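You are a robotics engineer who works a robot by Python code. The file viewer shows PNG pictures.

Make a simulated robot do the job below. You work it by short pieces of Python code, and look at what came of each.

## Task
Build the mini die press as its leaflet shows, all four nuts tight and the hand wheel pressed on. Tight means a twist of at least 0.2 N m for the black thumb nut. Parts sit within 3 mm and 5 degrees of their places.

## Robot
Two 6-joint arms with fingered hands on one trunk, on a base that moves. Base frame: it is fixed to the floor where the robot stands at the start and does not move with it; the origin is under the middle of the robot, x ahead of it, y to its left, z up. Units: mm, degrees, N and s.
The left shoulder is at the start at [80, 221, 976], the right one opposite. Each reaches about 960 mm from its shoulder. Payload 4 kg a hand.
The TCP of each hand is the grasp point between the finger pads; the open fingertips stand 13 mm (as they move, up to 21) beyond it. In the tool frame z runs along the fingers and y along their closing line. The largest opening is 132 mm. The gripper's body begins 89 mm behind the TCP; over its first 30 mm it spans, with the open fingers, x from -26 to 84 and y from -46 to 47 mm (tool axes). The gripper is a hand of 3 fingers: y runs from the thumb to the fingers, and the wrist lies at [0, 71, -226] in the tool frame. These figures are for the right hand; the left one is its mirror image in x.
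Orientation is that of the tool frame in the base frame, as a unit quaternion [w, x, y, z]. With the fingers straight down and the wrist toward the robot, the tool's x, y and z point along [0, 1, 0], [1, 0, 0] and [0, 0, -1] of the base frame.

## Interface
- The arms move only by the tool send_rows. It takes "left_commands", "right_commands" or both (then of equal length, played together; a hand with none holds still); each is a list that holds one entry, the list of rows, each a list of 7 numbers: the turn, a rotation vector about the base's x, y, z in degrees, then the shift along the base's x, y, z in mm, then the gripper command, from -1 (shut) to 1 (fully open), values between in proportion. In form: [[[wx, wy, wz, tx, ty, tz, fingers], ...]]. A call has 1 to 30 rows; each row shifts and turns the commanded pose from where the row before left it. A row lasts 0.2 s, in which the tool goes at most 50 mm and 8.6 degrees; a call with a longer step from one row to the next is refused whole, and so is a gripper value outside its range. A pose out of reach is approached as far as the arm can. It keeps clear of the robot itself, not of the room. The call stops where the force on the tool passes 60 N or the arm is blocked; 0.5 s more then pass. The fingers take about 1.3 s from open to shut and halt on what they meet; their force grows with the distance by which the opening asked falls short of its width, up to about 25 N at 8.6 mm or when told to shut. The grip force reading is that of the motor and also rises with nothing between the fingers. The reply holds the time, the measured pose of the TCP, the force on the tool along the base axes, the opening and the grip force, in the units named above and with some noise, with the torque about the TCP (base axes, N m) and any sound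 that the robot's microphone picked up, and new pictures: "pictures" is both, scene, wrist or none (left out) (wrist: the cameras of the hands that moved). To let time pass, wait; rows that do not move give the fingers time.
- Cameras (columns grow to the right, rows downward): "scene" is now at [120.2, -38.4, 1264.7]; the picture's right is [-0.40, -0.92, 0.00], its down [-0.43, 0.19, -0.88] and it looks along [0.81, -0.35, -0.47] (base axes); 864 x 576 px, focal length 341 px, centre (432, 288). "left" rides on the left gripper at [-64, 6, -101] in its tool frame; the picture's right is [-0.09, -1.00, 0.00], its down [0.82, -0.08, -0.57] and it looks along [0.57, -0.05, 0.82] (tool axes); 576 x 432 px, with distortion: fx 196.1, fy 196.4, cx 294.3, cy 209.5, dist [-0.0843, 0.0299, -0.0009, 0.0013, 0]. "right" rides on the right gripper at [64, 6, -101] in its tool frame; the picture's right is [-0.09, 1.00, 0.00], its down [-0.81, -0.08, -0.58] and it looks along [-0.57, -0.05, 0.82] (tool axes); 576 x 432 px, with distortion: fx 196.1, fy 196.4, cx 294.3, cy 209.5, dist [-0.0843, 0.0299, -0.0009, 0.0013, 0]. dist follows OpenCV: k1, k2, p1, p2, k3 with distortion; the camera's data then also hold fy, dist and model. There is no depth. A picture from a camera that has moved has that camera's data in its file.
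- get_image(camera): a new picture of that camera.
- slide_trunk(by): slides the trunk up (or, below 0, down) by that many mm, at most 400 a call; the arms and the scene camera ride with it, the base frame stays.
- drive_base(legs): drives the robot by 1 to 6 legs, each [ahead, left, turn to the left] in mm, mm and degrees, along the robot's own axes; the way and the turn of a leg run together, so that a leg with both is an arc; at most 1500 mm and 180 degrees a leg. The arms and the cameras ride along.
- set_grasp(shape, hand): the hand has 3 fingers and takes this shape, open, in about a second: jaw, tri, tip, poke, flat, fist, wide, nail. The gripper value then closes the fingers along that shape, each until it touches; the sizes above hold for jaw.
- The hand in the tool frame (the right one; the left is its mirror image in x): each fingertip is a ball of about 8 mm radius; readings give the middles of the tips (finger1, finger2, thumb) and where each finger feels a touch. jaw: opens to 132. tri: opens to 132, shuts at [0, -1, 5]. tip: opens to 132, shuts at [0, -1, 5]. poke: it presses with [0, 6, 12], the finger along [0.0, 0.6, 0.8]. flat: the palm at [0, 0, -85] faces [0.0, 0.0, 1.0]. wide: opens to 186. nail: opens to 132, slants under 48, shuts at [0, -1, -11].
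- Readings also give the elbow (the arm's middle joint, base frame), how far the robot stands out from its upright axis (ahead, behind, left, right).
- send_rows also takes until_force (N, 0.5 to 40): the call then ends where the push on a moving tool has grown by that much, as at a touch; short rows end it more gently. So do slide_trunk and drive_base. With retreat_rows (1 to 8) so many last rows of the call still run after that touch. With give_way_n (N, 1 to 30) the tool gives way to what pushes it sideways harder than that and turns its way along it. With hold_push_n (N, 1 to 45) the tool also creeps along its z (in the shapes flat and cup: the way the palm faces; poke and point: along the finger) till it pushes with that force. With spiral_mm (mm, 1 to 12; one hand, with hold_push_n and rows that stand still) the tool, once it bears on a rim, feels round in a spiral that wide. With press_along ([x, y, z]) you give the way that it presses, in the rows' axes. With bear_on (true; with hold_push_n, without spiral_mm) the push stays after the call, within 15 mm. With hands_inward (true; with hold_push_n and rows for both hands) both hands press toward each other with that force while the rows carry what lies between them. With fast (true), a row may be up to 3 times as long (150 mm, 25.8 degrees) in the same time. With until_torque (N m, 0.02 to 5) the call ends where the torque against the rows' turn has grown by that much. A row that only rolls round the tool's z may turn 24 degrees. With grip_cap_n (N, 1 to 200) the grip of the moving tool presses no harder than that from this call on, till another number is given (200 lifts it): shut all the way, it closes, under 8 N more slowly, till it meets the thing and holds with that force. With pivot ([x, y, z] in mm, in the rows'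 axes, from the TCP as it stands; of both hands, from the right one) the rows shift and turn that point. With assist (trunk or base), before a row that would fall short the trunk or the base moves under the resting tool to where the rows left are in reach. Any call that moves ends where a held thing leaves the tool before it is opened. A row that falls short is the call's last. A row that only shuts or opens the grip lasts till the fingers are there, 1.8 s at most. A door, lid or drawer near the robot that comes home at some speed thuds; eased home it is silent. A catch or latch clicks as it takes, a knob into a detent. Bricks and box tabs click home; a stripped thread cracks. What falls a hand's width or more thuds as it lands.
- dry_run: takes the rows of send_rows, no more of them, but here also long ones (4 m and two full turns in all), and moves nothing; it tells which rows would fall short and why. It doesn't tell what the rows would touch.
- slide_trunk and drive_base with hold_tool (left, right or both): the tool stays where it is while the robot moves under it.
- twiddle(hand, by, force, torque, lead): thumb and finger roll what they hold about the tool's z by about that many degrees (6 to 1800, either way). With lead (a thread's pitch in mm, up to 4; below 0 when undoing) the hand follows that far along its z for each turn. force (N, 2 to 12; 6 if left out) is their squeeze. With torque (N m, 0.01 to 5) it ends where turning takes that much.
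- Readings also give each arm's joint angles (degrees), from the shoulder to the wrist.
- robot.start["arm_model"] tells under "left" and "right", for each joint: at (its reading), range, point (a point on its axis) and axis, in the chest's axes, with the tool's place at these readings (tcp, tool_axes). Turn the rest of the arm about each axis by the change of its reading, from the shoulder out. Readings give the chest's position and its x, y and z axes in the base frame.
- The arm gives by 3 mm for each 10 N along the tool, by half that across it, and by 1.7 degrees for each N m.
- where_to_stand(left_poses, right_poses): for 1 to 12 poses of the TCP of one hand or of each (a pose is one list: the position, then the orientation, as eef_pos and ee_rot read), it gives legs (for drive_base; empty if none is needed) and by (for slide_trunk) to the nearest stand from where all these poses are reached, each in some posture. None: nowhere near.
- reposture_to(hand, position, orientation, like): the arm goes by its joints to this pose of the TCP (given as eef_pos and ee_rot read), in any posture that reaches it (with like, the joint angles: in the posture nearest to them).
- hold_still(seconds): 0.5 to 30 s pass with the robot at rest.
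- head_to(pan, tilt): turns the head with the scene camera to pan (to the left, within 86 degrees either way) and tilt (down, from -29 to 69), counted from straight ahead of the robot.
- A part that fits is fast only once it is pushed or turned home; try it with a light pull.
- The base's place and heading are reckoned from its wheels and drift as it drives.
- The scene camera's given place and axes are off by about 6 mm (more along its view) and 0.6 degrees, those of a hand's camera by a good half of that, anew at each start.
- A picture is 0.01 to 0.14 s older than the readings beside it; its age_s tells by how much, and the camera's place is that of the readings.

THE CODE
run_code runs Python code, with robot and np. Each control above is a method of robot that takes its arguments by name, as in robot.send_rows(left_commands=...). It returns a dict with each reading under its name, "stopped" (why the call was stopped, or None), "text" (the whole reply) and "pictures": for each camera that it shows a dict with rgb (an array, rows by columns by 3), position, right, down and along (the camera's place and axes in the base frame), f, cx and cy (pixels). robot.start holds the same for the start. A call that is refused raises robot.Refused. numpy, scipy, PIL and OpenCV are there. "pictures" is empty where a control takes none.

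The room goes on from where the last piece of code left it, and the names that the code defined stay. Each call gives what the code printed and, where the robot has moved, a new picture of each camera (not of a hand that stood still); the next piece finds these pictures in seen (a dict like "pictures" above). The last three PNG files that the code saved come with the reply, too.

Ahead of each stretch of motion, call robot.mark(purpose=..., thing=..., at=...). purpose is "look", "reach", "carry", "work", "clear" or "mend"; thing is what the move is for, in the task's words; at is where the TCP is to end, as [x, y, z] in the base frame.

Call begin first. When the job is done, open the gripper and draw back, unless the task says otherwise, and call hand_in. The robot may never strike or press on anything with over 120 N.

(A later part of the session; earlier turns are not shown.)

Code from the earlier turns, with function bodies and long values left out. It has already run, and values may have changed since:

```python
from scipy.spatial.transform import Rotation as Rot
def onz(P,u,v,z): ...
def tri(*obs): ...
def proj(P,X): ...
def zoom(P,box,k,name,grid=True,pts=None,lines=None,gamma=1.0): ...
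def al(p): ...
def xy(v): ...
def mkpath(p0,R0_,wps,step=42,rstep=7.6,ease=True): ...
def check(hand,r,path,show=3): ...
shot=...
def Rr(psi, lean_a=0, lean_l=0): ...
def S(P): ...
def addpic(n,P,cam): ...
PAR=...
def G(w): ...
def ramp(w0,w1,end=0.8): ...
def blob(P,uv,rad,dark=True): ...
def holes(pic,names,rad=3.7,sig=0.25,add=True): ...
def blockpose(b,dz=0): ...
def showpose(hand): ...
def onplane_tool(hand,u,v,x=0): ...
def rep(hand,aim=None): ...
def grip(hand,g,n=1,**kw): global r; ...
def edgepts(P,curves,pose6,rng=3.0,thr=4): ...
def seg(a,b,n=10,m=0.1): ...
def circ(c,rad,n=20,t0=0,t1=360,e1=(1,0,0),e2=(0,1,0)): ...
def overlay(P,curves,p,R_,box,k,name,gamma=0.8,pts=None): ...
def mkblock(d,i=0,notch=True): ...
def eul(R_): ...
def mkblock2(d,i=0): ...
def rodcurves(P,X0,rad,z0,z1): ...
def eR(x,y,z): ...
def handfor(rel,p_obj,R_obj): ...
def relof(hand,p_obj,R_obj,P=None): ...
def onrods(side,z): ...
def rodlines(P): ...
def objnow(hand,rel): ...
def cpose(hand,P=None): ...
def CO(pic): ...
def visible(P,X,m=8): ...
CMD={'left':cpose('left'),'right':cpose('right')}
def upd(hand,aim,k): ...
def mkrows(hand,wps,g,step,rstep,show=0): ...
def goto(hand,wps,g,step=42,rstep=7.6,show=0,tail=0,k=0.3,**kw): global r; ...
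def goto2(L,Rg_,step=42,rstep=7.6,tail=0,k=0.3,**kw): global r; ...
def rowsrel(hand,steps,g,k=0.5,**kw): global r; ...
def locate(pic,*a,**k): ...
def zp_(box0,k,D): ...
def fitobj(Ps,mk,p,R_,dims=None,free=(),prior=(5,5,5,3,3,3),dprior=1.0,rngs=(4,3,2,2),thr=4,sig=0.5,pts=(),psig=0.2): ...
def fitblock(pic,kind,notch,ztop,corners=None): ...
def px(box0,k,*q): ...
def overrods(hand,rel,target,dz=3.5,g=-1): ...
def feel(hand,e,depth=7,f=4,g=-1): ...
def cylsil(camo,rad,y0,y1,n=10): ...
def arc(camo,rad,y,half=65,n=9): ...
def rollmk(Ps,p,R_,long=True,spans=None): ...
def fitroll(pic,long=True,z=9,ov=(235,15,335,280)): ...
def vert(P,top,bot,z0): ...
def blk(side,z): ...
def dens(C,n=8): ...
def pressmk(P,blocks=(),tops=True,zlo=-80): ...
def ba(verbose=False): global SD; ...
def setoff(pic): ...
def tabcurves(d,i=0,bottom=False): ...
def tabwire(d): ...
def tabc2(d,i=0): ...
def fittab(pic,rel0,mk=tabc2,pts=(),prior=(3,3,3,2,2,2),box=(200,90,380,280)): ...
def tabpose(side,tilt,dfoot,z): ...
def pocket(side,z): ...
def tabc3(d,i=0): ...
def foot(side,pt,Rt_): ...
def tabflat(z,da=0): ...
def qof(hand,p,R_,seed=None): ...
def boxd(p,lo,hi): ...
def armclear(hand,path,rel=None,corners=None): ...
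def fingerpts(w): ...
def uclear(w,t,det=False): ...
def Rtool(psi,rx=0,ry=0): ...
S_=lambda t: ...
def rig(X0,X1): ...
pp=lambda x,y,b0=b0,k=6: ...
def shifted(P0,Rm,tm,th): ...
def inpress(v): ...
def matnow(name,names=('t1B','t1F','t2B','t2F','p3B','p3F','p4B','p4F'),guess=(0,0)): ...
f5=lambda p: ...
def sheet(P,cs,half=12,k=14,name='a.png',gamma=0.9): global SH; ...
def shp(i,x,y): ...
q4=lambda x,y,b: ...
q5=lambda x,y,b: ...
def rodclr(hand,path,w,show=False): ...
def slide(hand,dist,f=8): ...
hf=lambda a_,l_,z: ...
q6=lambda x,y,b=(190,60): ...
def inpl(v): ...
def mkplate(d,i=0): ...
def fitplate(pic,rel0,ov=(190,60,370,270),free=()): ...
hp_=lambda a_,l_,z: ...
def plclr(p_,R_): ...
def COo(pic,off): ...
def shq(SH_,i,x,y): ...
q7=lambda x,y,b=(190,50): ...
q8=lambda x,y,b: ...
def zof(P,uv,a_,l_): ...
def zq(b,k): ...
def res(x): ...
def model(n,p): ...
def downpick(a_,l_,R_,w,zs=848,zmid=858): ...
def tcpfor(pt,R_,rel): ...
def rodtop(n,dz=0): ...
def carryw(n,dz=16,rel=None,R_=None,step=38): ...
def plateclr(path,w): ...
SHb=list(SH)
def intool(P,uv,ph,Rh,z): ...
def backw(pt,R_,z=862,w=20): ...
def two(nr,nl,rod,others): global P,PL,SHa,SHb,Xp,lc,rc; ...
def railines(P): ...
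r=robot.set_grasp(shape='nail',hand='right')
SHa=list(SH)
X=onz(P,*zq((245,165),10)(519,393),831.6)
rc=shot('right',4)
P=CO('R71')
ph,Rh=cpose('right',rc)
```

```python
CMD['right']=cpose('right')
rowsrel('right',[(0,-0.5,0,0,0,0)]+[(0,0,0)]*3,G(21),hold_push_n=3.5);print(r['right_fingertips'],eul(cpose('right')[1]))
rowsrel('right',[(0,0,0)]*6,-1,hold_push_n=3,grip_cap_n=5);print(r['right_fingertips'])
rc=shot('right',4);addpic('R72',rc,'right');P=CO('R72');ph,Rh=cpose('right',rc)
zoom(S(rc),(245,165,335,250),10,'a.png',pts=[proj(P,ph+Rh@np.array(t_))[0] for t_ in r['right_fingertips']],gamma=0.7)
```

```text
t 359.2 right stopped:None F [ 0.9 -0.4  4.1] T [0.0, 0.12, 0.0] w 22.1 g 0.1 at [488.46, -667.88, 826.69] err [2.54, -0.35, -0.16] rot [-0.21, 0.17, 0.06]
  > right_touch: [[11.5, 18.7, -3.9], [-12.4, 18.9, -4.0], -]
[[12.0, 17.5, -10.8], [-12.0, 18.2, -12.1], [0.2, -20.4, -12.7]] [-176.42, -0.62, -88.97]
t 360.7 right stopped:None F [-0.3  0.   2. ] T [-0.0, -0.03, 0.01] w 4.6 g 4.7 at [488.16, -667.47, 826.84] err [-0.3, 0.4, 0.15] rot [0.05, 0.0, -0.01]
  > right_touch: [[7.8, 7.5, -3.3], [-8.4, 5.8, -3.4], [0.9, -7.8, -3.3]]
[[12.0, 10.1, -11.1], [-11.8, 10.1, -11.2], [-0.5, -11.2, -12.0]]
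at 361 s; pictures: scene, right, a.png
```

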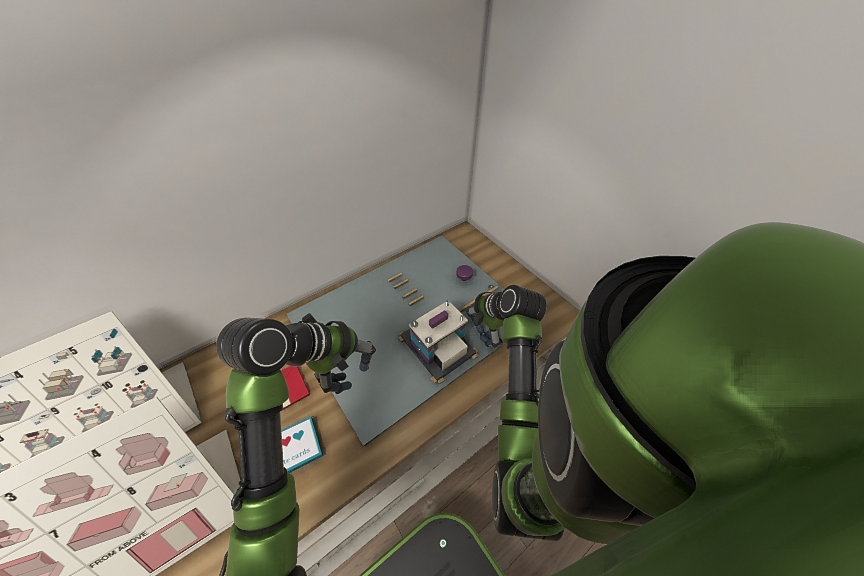

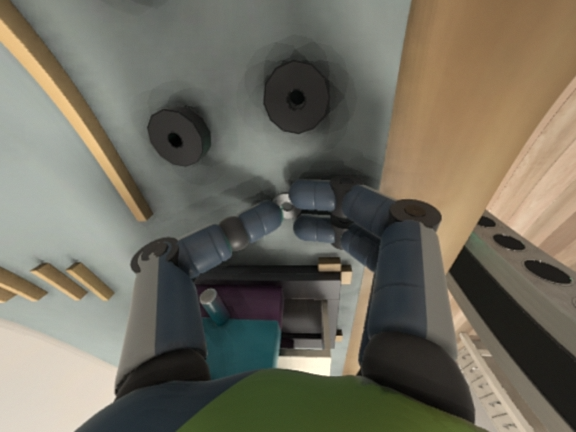

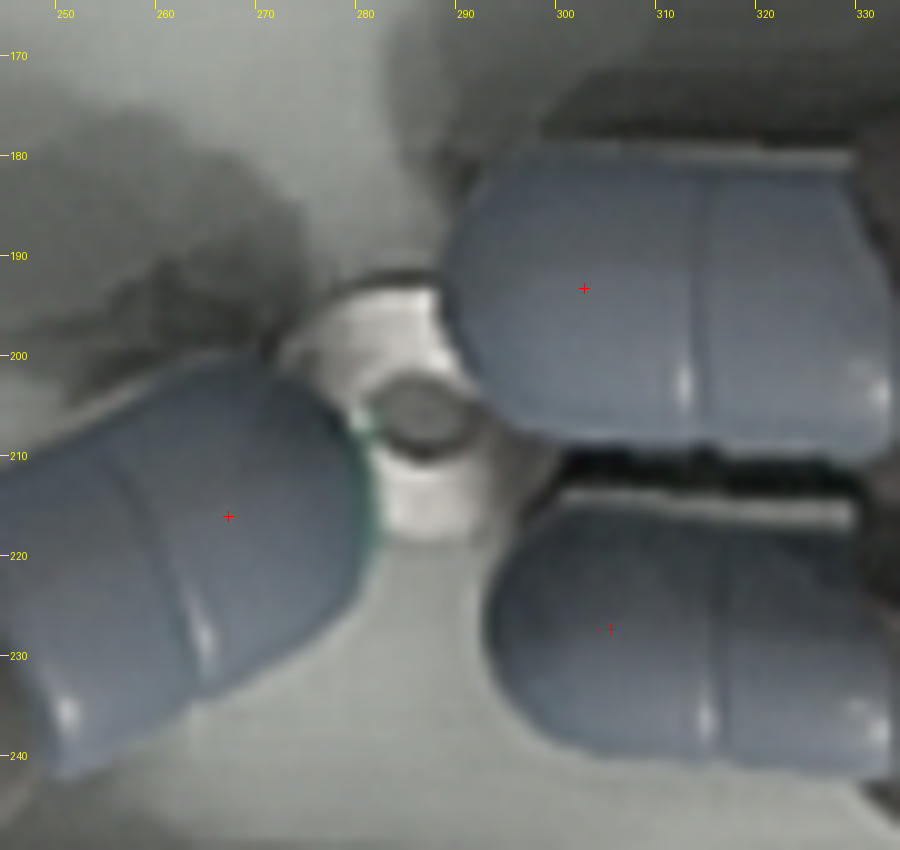

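```python
wrel=intool(P,zq((245,165),10)(420,412),ph,Rh,-4.1);print(wrel)
CMD['right']=cpose('right');p0_,R0_=CMD['right'];a0=al(p0_)
Rn=Rot.from_rotvec([0,0,np.radians(9)]).as_matrix()@R0_;print(eul(Rn),eul(Rr(190)))
tg=tcpfor(rodtop('FR',13),Rn,wrel)
wps=[(xy(a0+[0,0,16]),R0_),(xy([492,-660,900]),R0_),(xy([497,-640,960]),Rn),(xy([501,-612,968]),Rn),tg]
path=mkpath(p0_,R0_,wps,19);rodclr('right',path,5);plateclr(path,5)
robot.mark(purpose='carry',thing='washer',at=(xy(rodtop('FR',-3))-Rn@wrel).tolist())
rowsrel('right',[(0,0,4),(0,0,8)],-1,k=0.5)
if r['right_gripper_width']>3:
    goto('right',wps[1:],-1,step=30,k=0.6)
    print(r['right_fingertips'])
    two('R73','L54','FR',('BR','FL'))
```

```text
[ 0.3 -0.3 -4.1]
[-176.42, -0.57, -79.98] [180.0, 0.0, -80.0]
rod clearance [24, 28, 34, 43, 40, 37, 32, 25, 12, 3, 0]
press clearance [18, 26, 31, 30, 29, 25, 21, 19, 17, 16, 11]
t 361.7 right stopped:None F [ 0.  -0.4 -0.1] T [-0.01, 0.01, 0.01] w 5.1 g 4.9 at [487.67, -666.43, 836.87] err [-0.49, 1.04, -1.98] rot [-0.07, -0.0, -0.13]
  > right_touch: [[7.2, 4.7, -3.2], [-7.2, 4.3, -4.0], [1.4, -7.1, -2.9]]
rows 7 min margin 18 max joint step 6
t 363.7 right stopped:None F [ 0.8 -0.5  0.7] T [-0.02, -0.0, -0.01] w 5.1 g 4.7 at [502.13, -600.25, 961.35] err [-1.46, -0.77, -0.27] rot [0.18, 0.0, -0.09]
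  > right_touch: [[7.0, 5.3, -2.8], [-6.5, 5.9, -3.8], [0.3, -8.2, -3.1]]
[[12.0, 10.1, -11.1], [-11.8, 10.1, -11.2], [-0.5, -11.2, -12.0]]
pred offset [-1.5 -0.8 12.7]
at 364 s; pictures: scene, right, a.png, b.png
```

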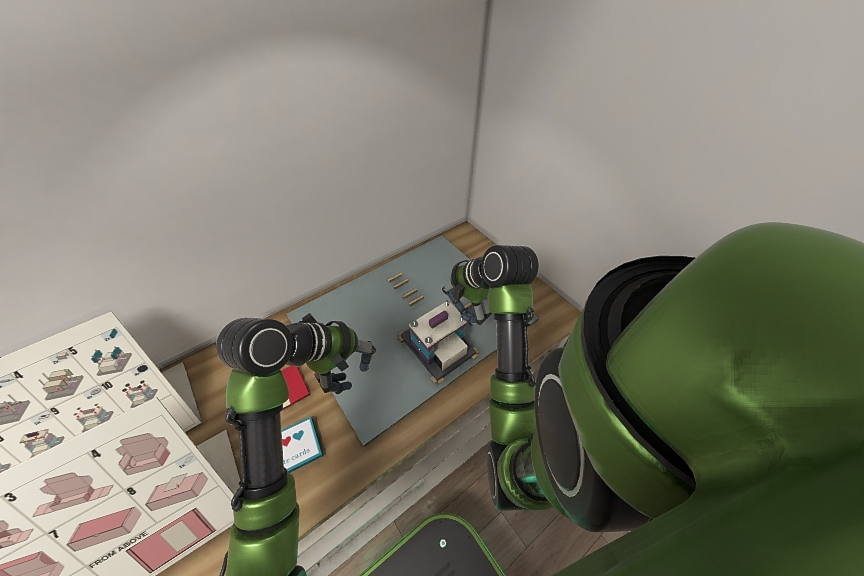

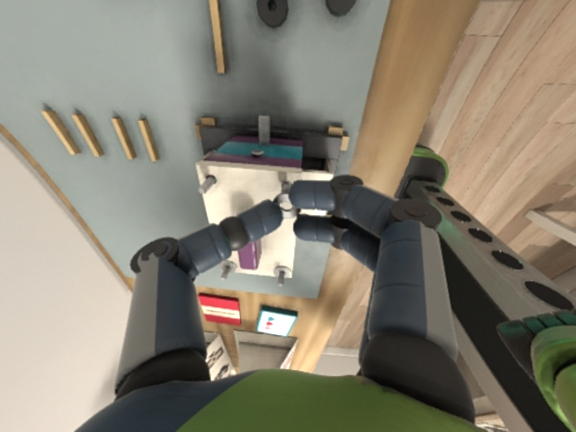

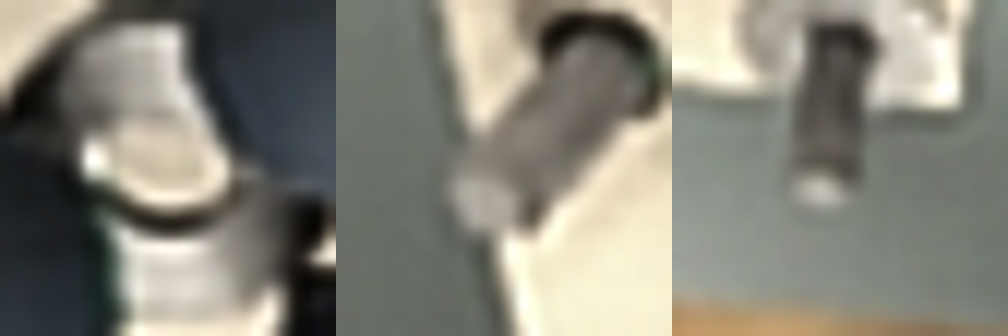

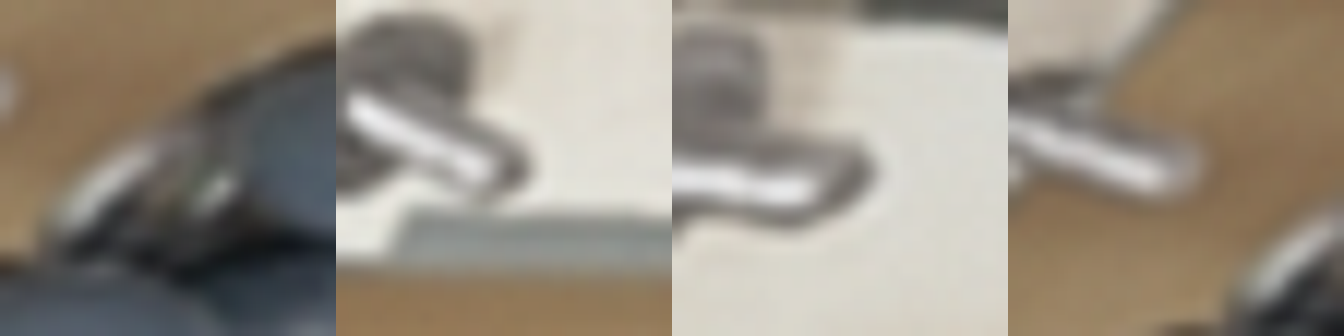

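```python
P=locate('R73',[],extra=[('topBR',*shq(SHa,1,488,200)),('topFL',*shq(SHa,2,822,188)),('n1',272,6.5)],zprior=1.5)
PL=locate('L54',[],extra=[('topFL',*shq(SHb,1,510,176)),('topBL',*shq(SHb,2,845,180)),('topFR',*shq(SHb,3,1180,168))])
ph,Rh=cpose('right',rc)
X,e=tri((P,*shq(SHa,0,166,172)),(PL,*shq(SHb,0,185,185)));print(al(X)-rodtop('FR'),e,Rh.T@(X-ph))
q_=intool(P,shq(SHa,0,166,172),ph,Rh,-4.1);print(q_,al(ph+Rh@q_)-rodtop('FR'))
```

```text
locate R73 d [-1.37, -1.95, 0.03] OFF [0.74, -0.7, -0.18] res [0.4, 0.5, 0.0, -0.2, -1.3, -0.3]
locate L54 d [0.2, 0.25, -0.07] OFF [0.84, -0.89, -1.04] res [0.2, -0.2, -0.2, -0.1, 0.0, 0.4]
[-2.5 -2.7 12.8] [0.2, 0.2] [ 0.3 -0.6 -4.1]
[ 0.2 -0.4 -4.1] [-2.7 -2.6 12.8]
at 364 s; pictures: none, as the robot has not moved
```

```python
wrel=np.array([0.25,-0.45,-4.1]);CMD['right']=cpose('right')
rowsrel('right',[(1.5,1.5,-3),(1.1,1.1,-3.5),(0,0,-2)],-1,k=1)
two('R74','L55','FR',('BR','FL'))
zoom(S(rc),(270,180,305,220),20,'c.png',pts=proj(P,xy(rodtop('FR'))),gamma=1.0)
```

```text
t 364.6 right stopped:None F [-0.4  0.4  0.7] T [-0.02, -0.0, 0.03] w 5.1 g 4.4 at [504.0, -599.27, 952.77] err [0.64, 0.32, -0.1] rot [0.09, 0.04, -0.13]
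  > right_touch: [[6.9, 5.6, -3.1], [-6.3, 4.6, -3.9], [1.4, -7.9, -3.1]]
pred offset [0.6 0.2 4.2]
at 365 s; pictures: scene, right, a.png, b.png, c.png
```

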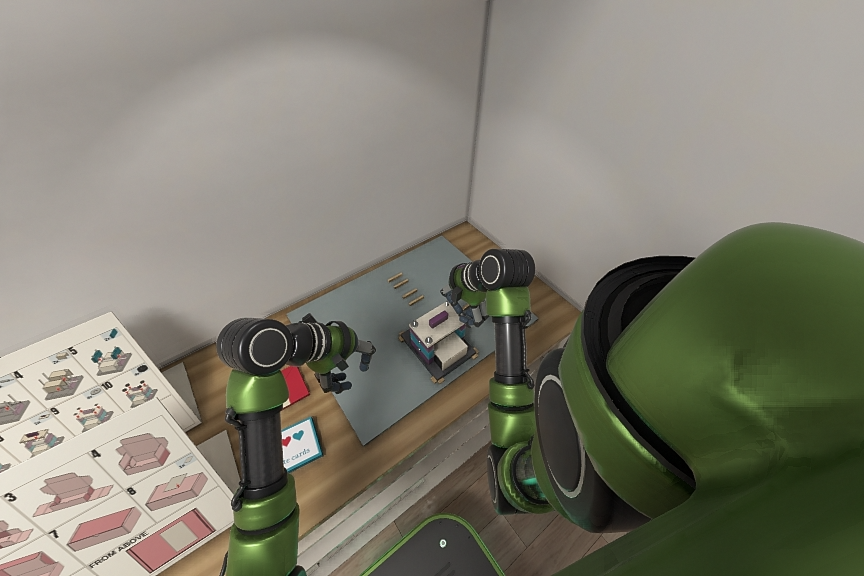

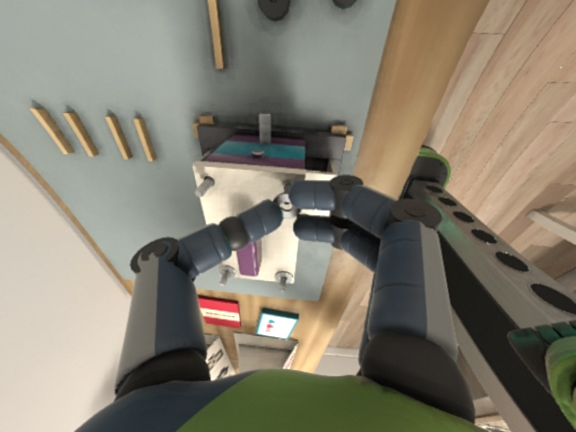

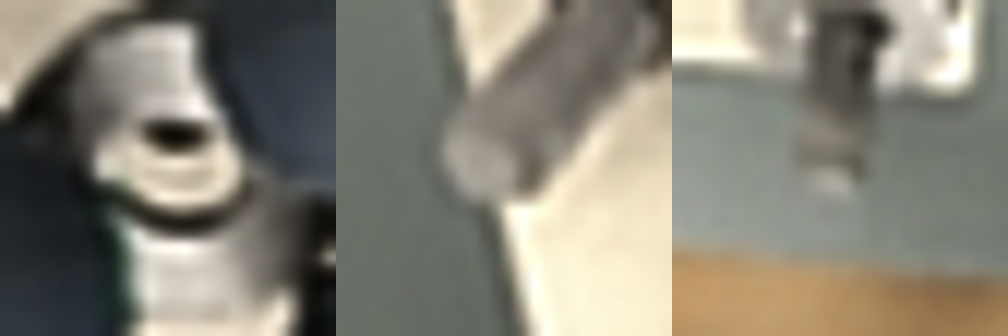

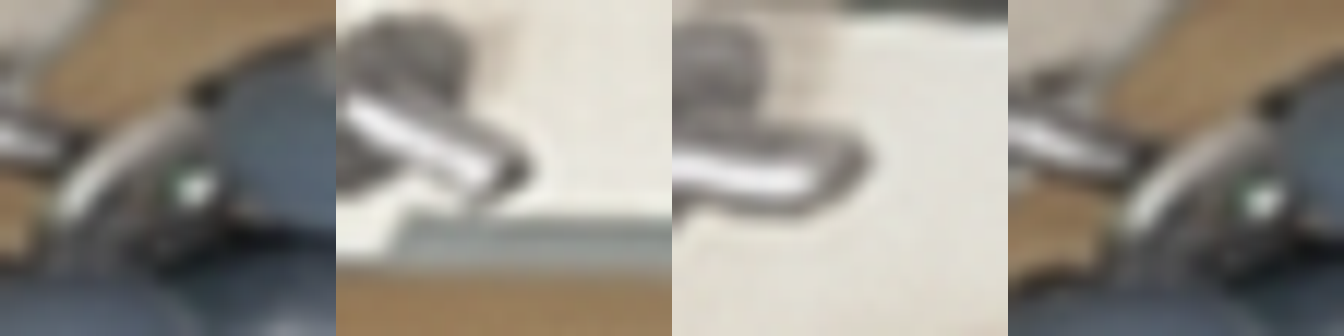

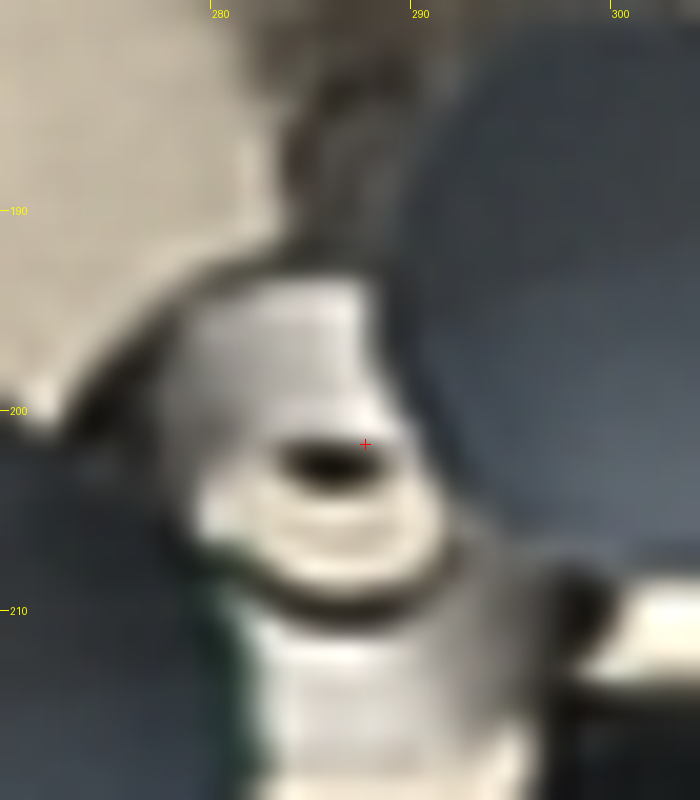

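```python
P=locate('R74',[],extra=[('topBR',*shq(SHa,1,480,167)),('topFL',*shq(SHa,2,832,181)),('topFR',286.0,200.7)],zprior=1.0)
PL=locate('L55',[],extra=[('topFL',*shq(SHb,1,513,177)),('topBL',*shq(SHb,2,840,170))])
ph,Rh=cpose('right',rc)
X,e=tri((P,*shq(SHa,0,176,172)),(PL,*shq(SHb,0,172,188)));print(al(X)-rodtop('FR'),e,Rh.T@(X-ph))
q_=intool(P,shq(SHa,0,176,172),ph,Rh,-4.1);print(q_,al(ph+Rh@q_)-rodtop('FR'))
```

```text
locate R74 d [-1.03, 0.83, -0.55] OFF [-0.3, 0.12, -0.73] res [-0.0, -0.1, -0.1, -0.2, 0.1, 0.2]
locate L55 d [0.16, 0.05, -0.03] OFF [1.0, -0.84, -1.08] res [-0.1, -0.1, 0.1, 0.1]
[-0.4  0.3  4.7] [0.1, 0.1] [ 1.  -0.4 -5.2]
[ 0.2 -0.5 -4.1] [-0.4  1.1  3.6]
at 365 s; pictures: none, as the robot has not moved
```

```python
CMD['right']=cpose('right')
rowsrel('right',[(0.4,-0.8,-1.0)]+[(0,0,-1.3)]*5,-1,until_force=1.2,k=1)
print(r['right_fingertips'])
two('R75','L56','FR',('BR','FL'))
```

```text
t 366.8 right stopped:stopped in row 6 (right hand): the force on the tool changed by as much as was asked; the commanded pose now lies on the row's line, as far along as the tool got F [-0.5  1.7  0.4] T [0.04, 0.01, 0.0] w 5.1 g 5.1 at [502.69, -599.27, 945.1] err [-0.68, -0.02, 0.38] rot [-0.02, -0.01, 0.1]
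  > right_touch: [[6.8, 5.0, -2.8], [-7.0, 4.8, -4.5], [0.9, -8.2, -3.4]]
  > stopped in row 6 (right hand): the force on the tool changed by as much as was asked; the commanded pose now lies on the row's line, as far along as the tool got
[[12.0, 10.1, -11.1], [-11.8, 10.1, -11.2], [-0.5, -11.2, -12.0]]
pred offset [-0.7  0.2 -3.5]
at 367 s; pictures: scene, right, a.png, b.png
```

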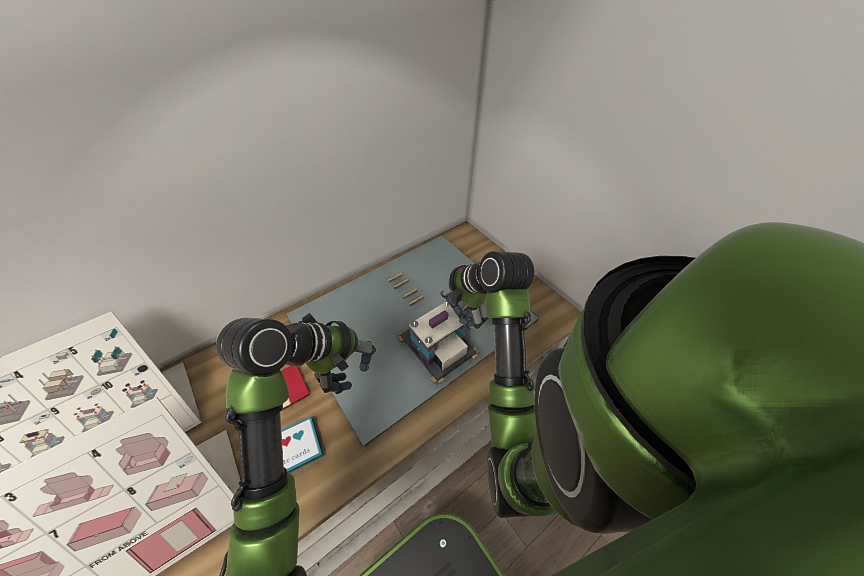

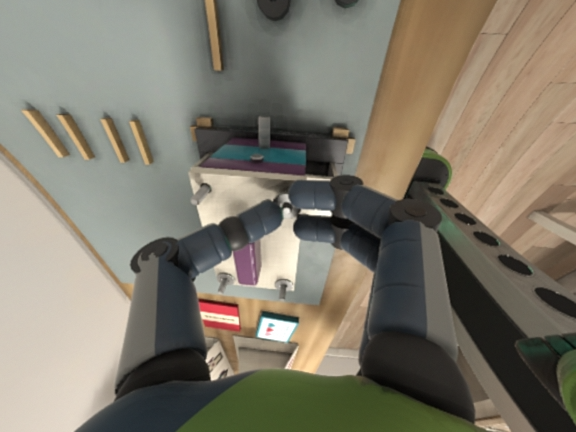

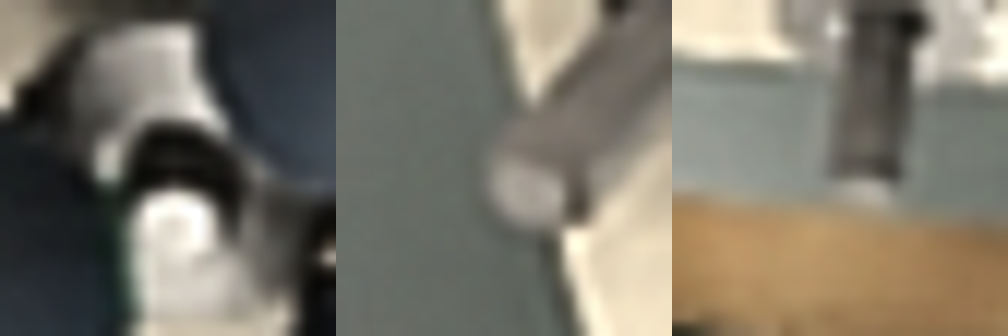

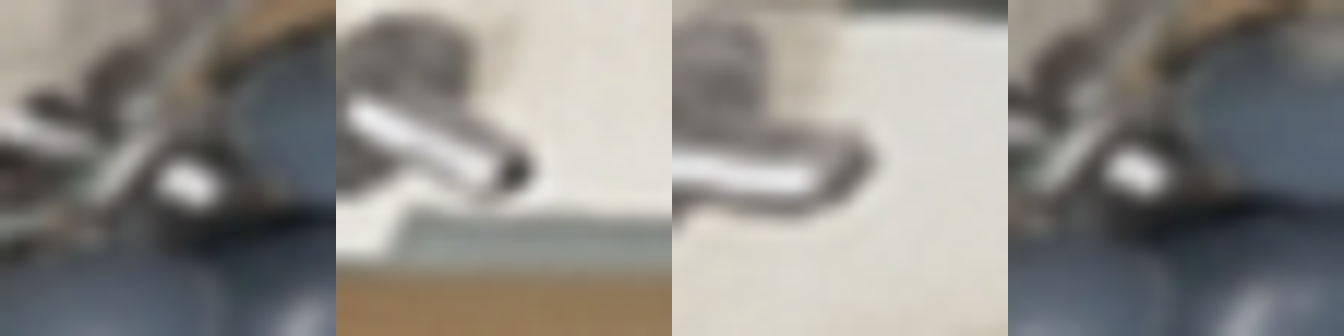

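```python
robot.mark(purpose='clear',thing='washer',at=xy(al(cpose('right')[0])+[0,0,18]).tolist())
CMD['right']=cpose('right')
rowsrel('right',[(0,0,0),(0,0,0),(0,0,1.5)],[G(14),G(20),G(20)],k=1)
rc=shot('right',4);addpic('R76',rc,'right');P=CO('R76')
zoom(S(rc),(250,160,325,235),12,'a.png')
Rd=Rr(174,0,10);THB=np.array([0.4,-74.1,4.7])
w4=model('w4',PAR);tg=tcpfor([w4[0],w4[1],831+9+12],Rd,THB);print(al(tg[0]))
p0_,R0_=CMD['right'];a0=al(p0_)
wps=[(xy(a0+[0,-2,18]),R0_),(xy([510,-660,968]),Rr(184,0,0)),(xy([518,-760,925]),Rr(176,0,8)),(xy(al(tg[0])+[0,3,14]),Rd),tg]
path=mkpath(p0_,R0_,wps,40);check('right',r,path,2);rodclr('right',path,30)
```

```text
t 368.6 right stopped:None F [ 0.9 -0.1 -0.3] T [-0.02, -0.0, -0.02] w 19.9 g 0.1 at [503.49, -600.1, 946.61] err [0.8, -0.84, 0.01] rot [0.01, 0.03, 0.01]
[ 524.8 -792.6  869.4]
0 tcp [ 503. -602.  965.] q [ 33.   3. 129.  28. -96. 149.] elb [ 187. -460.  986.] wr [ 420. -615. 1185.] e0
2 tcp [ 511. -673.  967.] q [ 39.  11. 120.  25. -99. 149.] elb [ 225. -498.  998.] wr [ 444. -676. 1194.] e0
4 tcp [ 516. -740.  939.] q [ 43.  17. 107.  21. -97. 147.] elb [ 247. -529. 1011.] wr [ 469. -737. 1171.] e0
6 tcp [ 525. -788.  887.] q [ 45.  21.  92.  18. -88. 144.] elb [ 261. -549. 1022.] wr [ 494. -781. 1121.] e0
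7 tcp [ 525. -793.  869.] q [ 45.  21.  89.  18. -86. 143.] elb [ 259. -548. 1022.] wr [ 495. -785. 1104.] e0
rows 8 min margin 16 max joint step 8
rod clearance [13, 23, 53, 85, 115, 138, 151, 151]
at 369 s; pictures: scene, right, a.png
```

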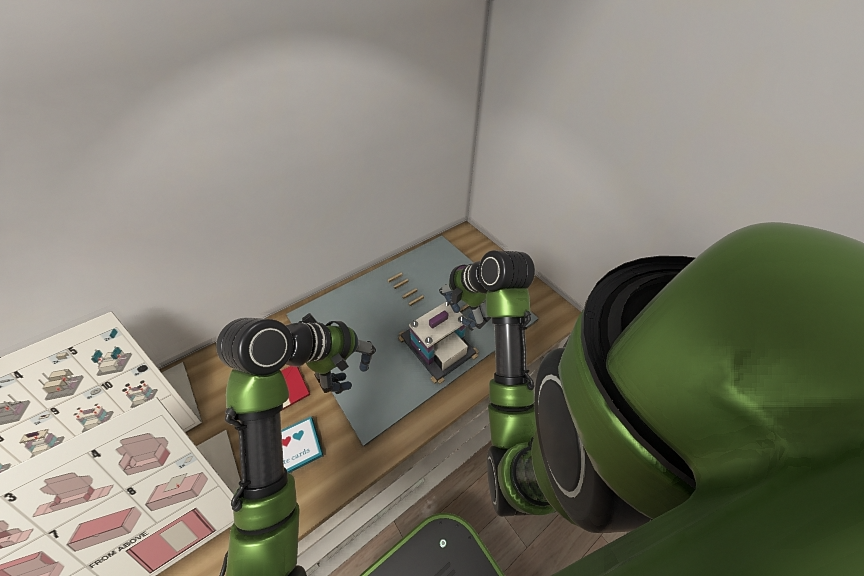

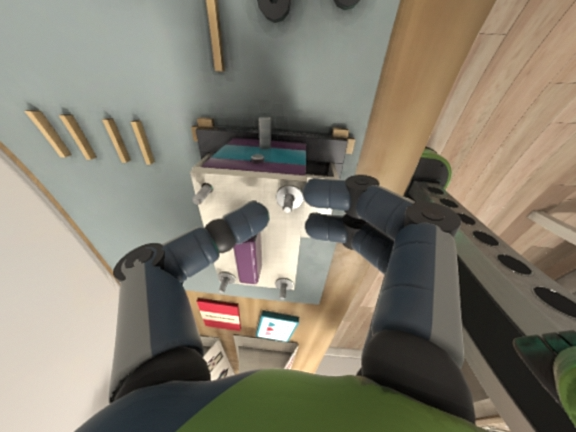

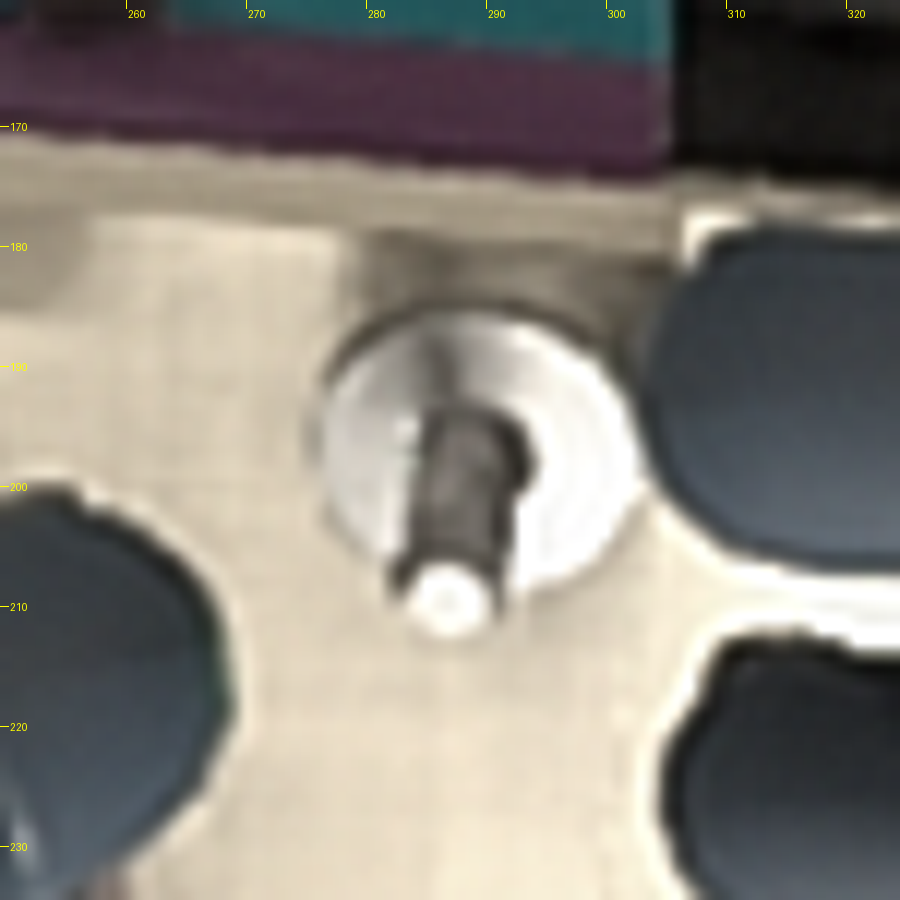

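```python
robot.mark(purpose='reach',thing='washer',at=(tg[0]-[0,0,12]).tolist())
goto('right',wps,lambda t:G(20+112*np.clip((t-0.25)/0.6,0,1)),step=36,k=0.6,tail=1)
print(r['right_fingertips'])
rc=shot('right',4);addpic('R77',rc,'right');P=CO('R77');ph,Rh=cpose('right',rc)
zoom(S(rc),(100,140,260,300),6,'a.png',pts=[proj(P,xy(model(n,PAR)))[0] for n in('w4',)]+[proj(P,ph+Rh@np.array(t_))[0] for t_ in r['right_fingertips']],gamma=0.8,lines=railines(P))
sheet(rc,[proj(P,xy(model(n,PAR)))[0] for n in('n1','n2','n3','n4')],half=26,k=7,name='b.png',gamma=0.6);SHa=list(SH)
```

```text
rows 9 min margin 16 max joint step 7
t 371.0 right stopped:None F [0.1 0.1 0.3] T [0.0, 0.01, -0.03] w 132.1 g 0.1 at [524.81, -791.07, 867.7] err [0.01, 1.5, -1.72] rot [0.06, -0.19, 0.21]
[[11.8, 74.2, 5.9], [-11.8, 74.0, 5.4], [0.0, -75.1, 3.3]]
at 371 s; pictures: scene, right, a.png, b.png
```

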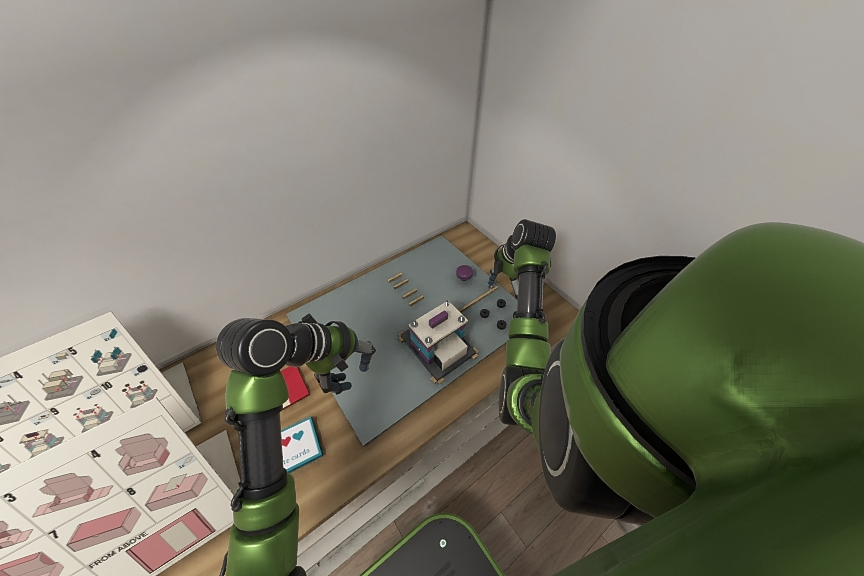

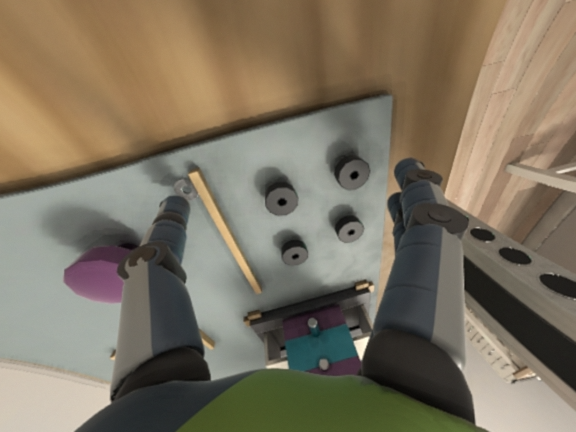

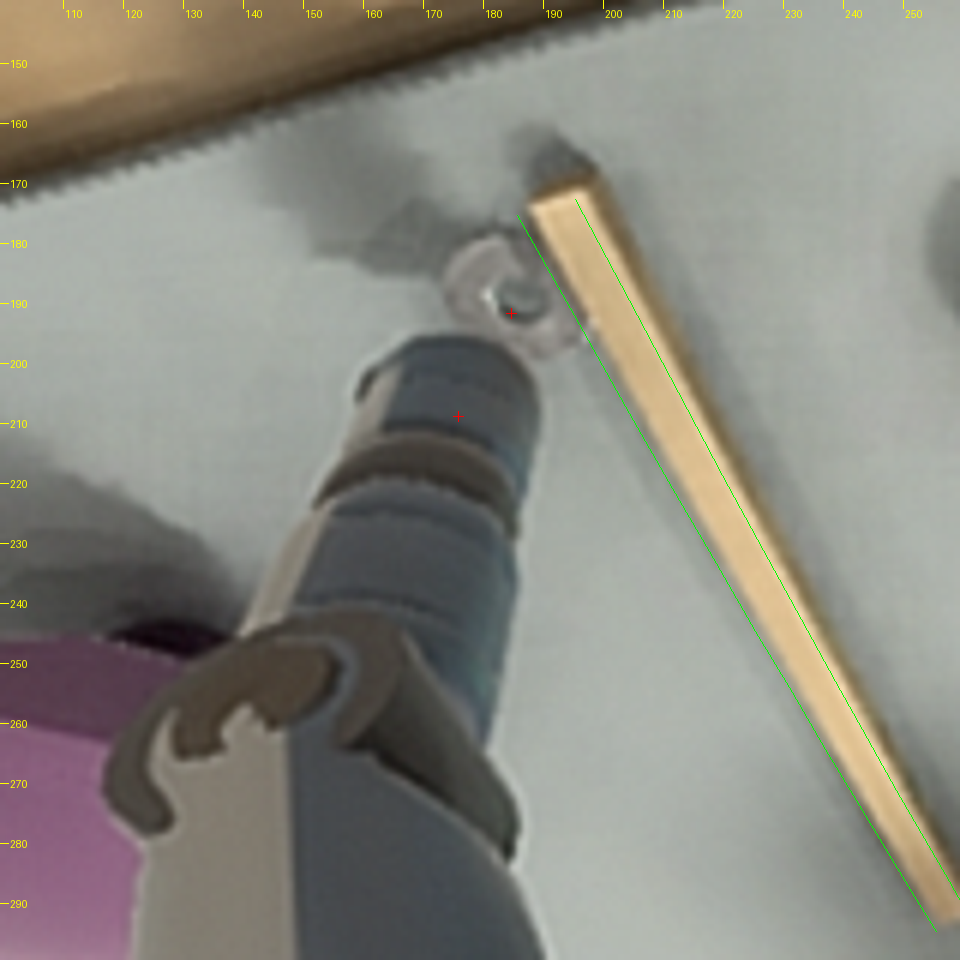

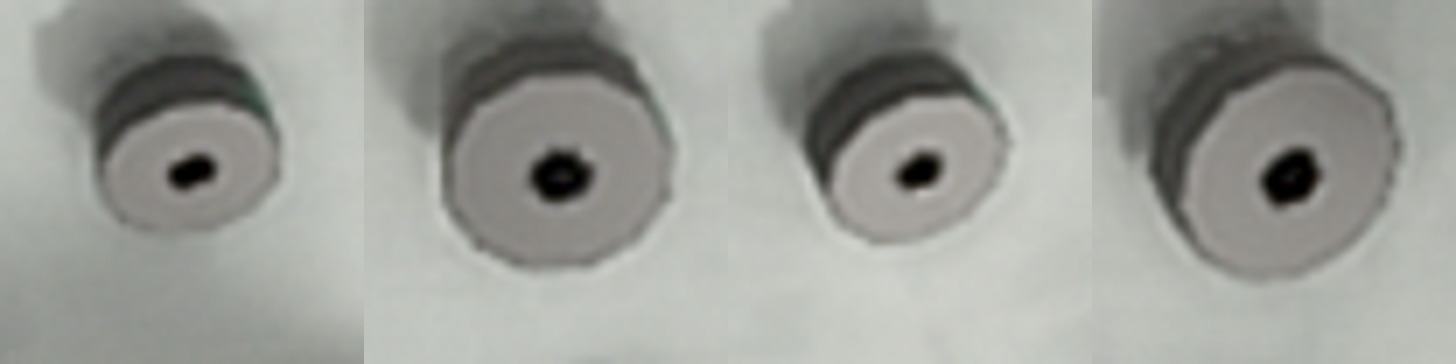

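```python
z_=zq((100,140),6)
P=locate('R77',[],extra=[('n1',*shq(SHa,0,192,172)),('n2',*shq(SHa,1,561,176)),('n3',*shq(SHa,2,920,173)),('n4',*shq(SHa,3,1291,177)),('w4',*z_(518,296))],zprior=2)
ph,Rh=cpose('right',rc);w4=al(onz(P,*z_(518,296),831.6));THB=np.array([0.2,-74.8,3.8]);th=al(ph+Rh@THB);print(w4,th,al(ph+Rh@intool(P,z_(445,418),ph,Rh,3.8)))
c_=np.array([w4[0]+0.8,w4[1]])-th[:2];CMD['right']=cpose('right')
rowsrel('right',[(c_[0]*.6,c_[1]*.6,-3),(c_[0]*.4,c_[1]*.4,-3)]+[(0,0,-1.5)]*6,1,until_force=2,k=1)
print(r['right_fingertips'])
rc=shot('right',4);addpic('R78',rc,'right');P=CO('R78');ph,Rh=cpose('right',rc);print(al(ph+Rh@THB))
zoom(S(rc),(140,160,220,240),12,'a.png',pts=[proj(P,xy(w4))[0]]+[proj(P,ph+Rh@np.array(t_))[0] for t_ in r['right_fingertips']],gamma=0.8,lines=railines(P))
```

```text
locate R77 d [1.5, 1.35, 0.38] OFF [1.21, 1.47, -0.35] res [0.2, 0.2, -0.1, -0.5, 0.0, 0.3, -0.2, -1.4, 0.1, 0.6]
[ 596.5 -801.1  831.6] [ 599.  -797.5  851.7] [ 601.4 -797.1  851.2]
t 372.8 right stopped:None F [ 0.3 -0.1  1.1] T [0.03, -0.02, 0.0] w 132.2 g 0.2 at [523.83, -794.38, 855.22] err [-0.78, -1.01, 2.14] rot [0.05, -0.13, -0.0]
  > right_touch: [-, -, [1.4, -76.9, 11.6]]
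[[11.5, 74.4, 6.3], [-11.8, 74.0, 5.4], [0.0, -75.1, 3.3]]
[ 596.5 -802.1  839. ]
at 373 s; pictures: scene, right, a.png
```

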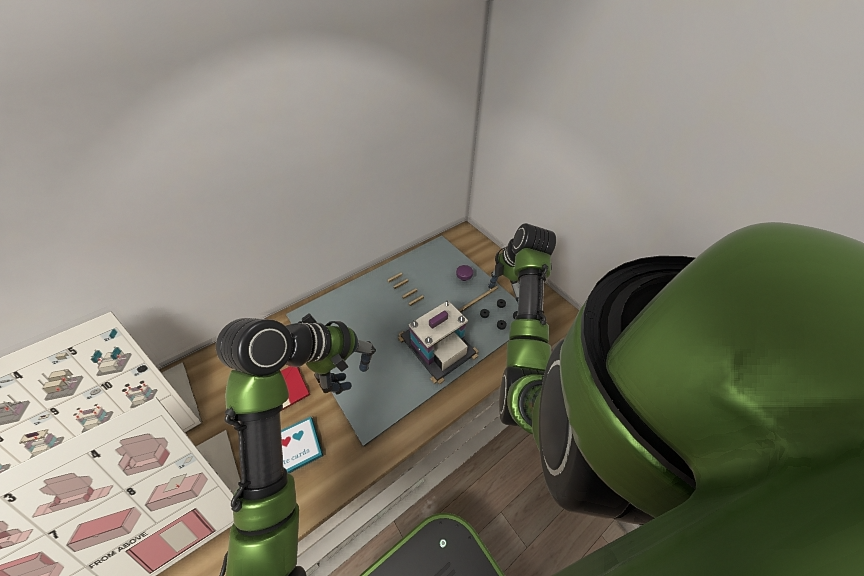

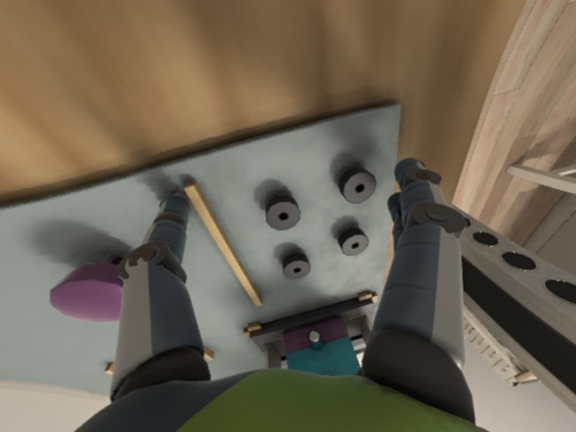

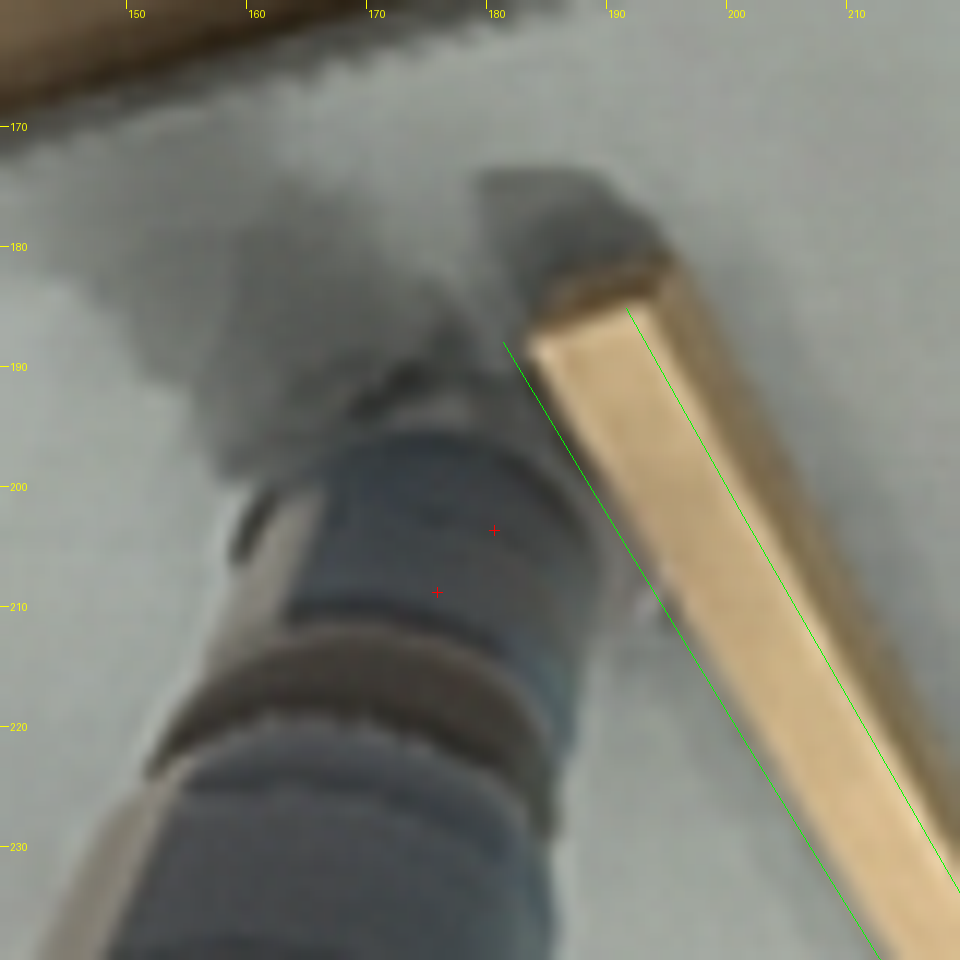

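```python
robot.mark(purpose='work',thing='washer',at=xy(al(ph)+[39,2,0]).tolist())
CMD['right']=cpose('right')
rowsrel('right',[(0,0,0),(0,0,0),(2,0,0),(4,0.2,0)]+[(6,0.3,0)]*5+[(3,0.2,0)],1,hold_push_n=3,press_along=[0,0,-1])
rc=shot('right',4);addpic('R79',rc,'right');P=CO('R79');ph,Rh=cpose('right',rc);print(al(ph+Rh@THB))
zoom(S(rc),(130,150,270,270),7,'a.png',pts=[proj(P,xy(w4))[0]]+[proj(P,ph+Rh@np.array(t_))[0] for t_ in r['right_fingertips']],gamma=0.7,lines=railines(P))
```

```text
t 375.4 right stopped:None F [-0.8  0.7  2.9] T [-0.05, -0.19, -0.05] w 132.2 g 0.1 at [565.25, -793.05, 854.32] err [2.43, -0.56, -0.9] rot [-0.07, -0.38, -0.01]
  > right_touch: [-, -, [0.7, -77.1, 11.2]]
[ 638.1 -800.8  838.5]
at 375 s; pictures: scene, right, a.png
```

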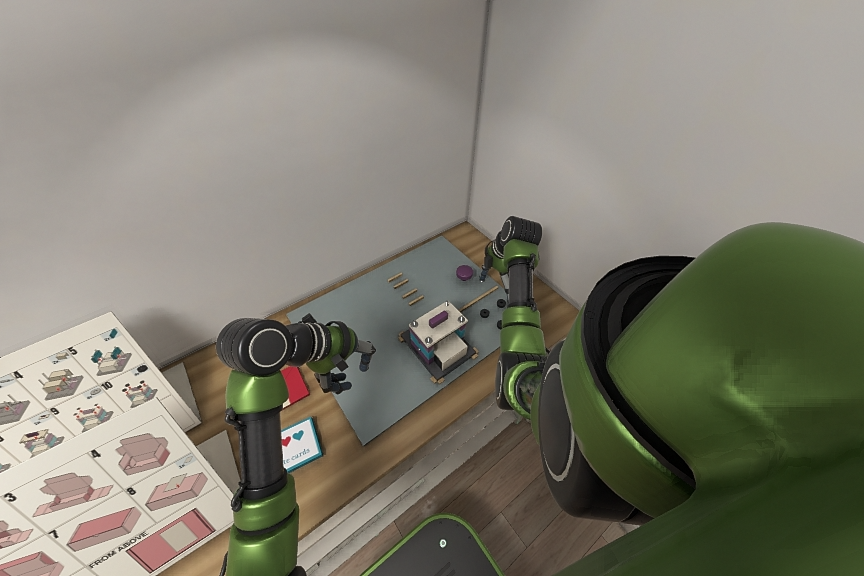

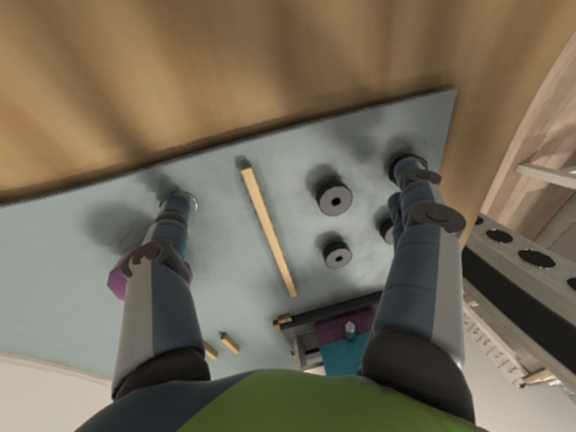

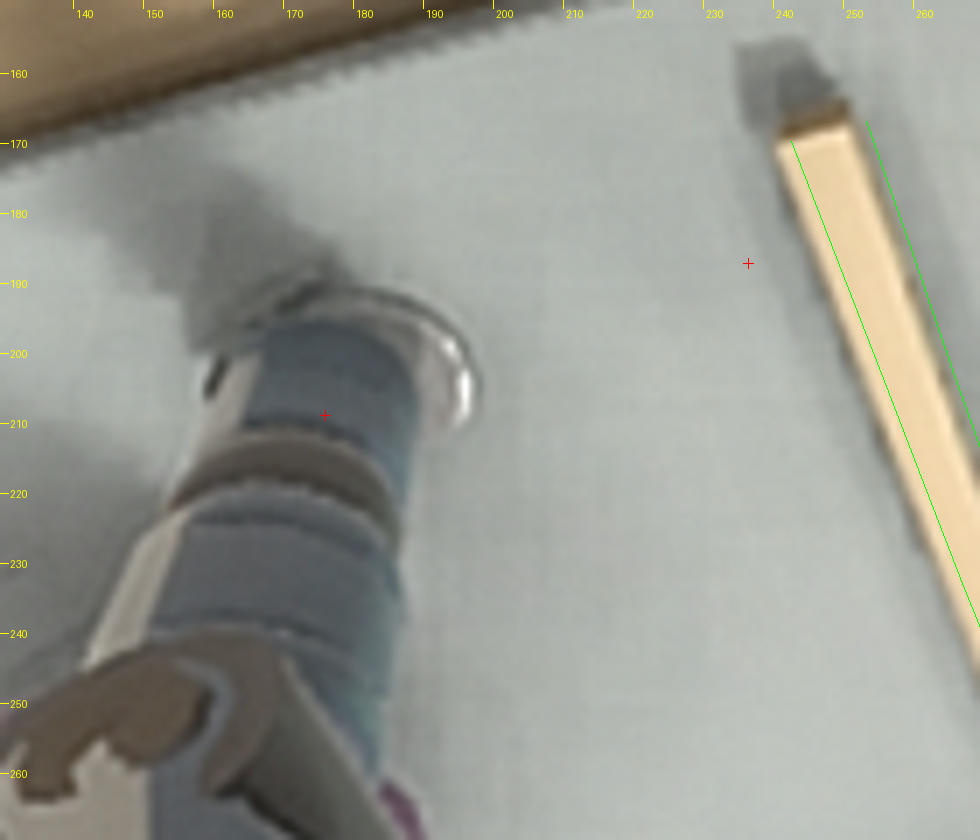

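```python
w4=np.array([635.5,-800.5,831.6]);Rk=Rr(172,0,-3.6);print(eul(Rk))
robot.mark(purpose='reach',thing='washer',at=xy([w4[0],w4[1],827]).tolist())
CMD['right']=cpose('right');p0_,R0_=CMD['right'];a0=al(p0_)
wps=[(xy(a0+[0,0,12]),R0_),(xy([600,-797,872]),Rr(173,0,4)),(xy([632,-800,858]),Rk),(xy([w4[0],w4[1],839]),Rk)]
goto('right',wps,lambda t:G(132-111*np.clip((t-0.1)/0.6,0,1)),step=14,k=0.7,tail=1)
print(r['right_fingertips'])
rc=shot('right',4);addpic('R80',rc,'right');P=CO('R80');ph,Rh=cpose('right',rc)
zoom(S(rc),(200,140,400,280),5,'a.png',pts=[proj(P,xy(w4))[0]]+[proj(P,ph+Rh@np.array(t_))[0] for t_ in r['right_fingertips']],gamma=0.8,lines=railines(P))
```

```text
[-176.43, 0.5, -97.98]
rows 9 min margin 26 max joint step 4
t 378.0 right stopped:None F [-0.2  0.5  0.8] T [0.0, 0.0, 0.0] w 24.6 g 0.0 at [634.45, -799.76, 837.17] err [-1.05, 0.74, -1.83] rot [-0.1, 0.6, -0.0]
[[11.8, 20.8, -10.4], [-12.4, 19.4, -10.3], [0.5, -20.1, -12.9]]
at 378 s; pictures: scene, right, a.png
```

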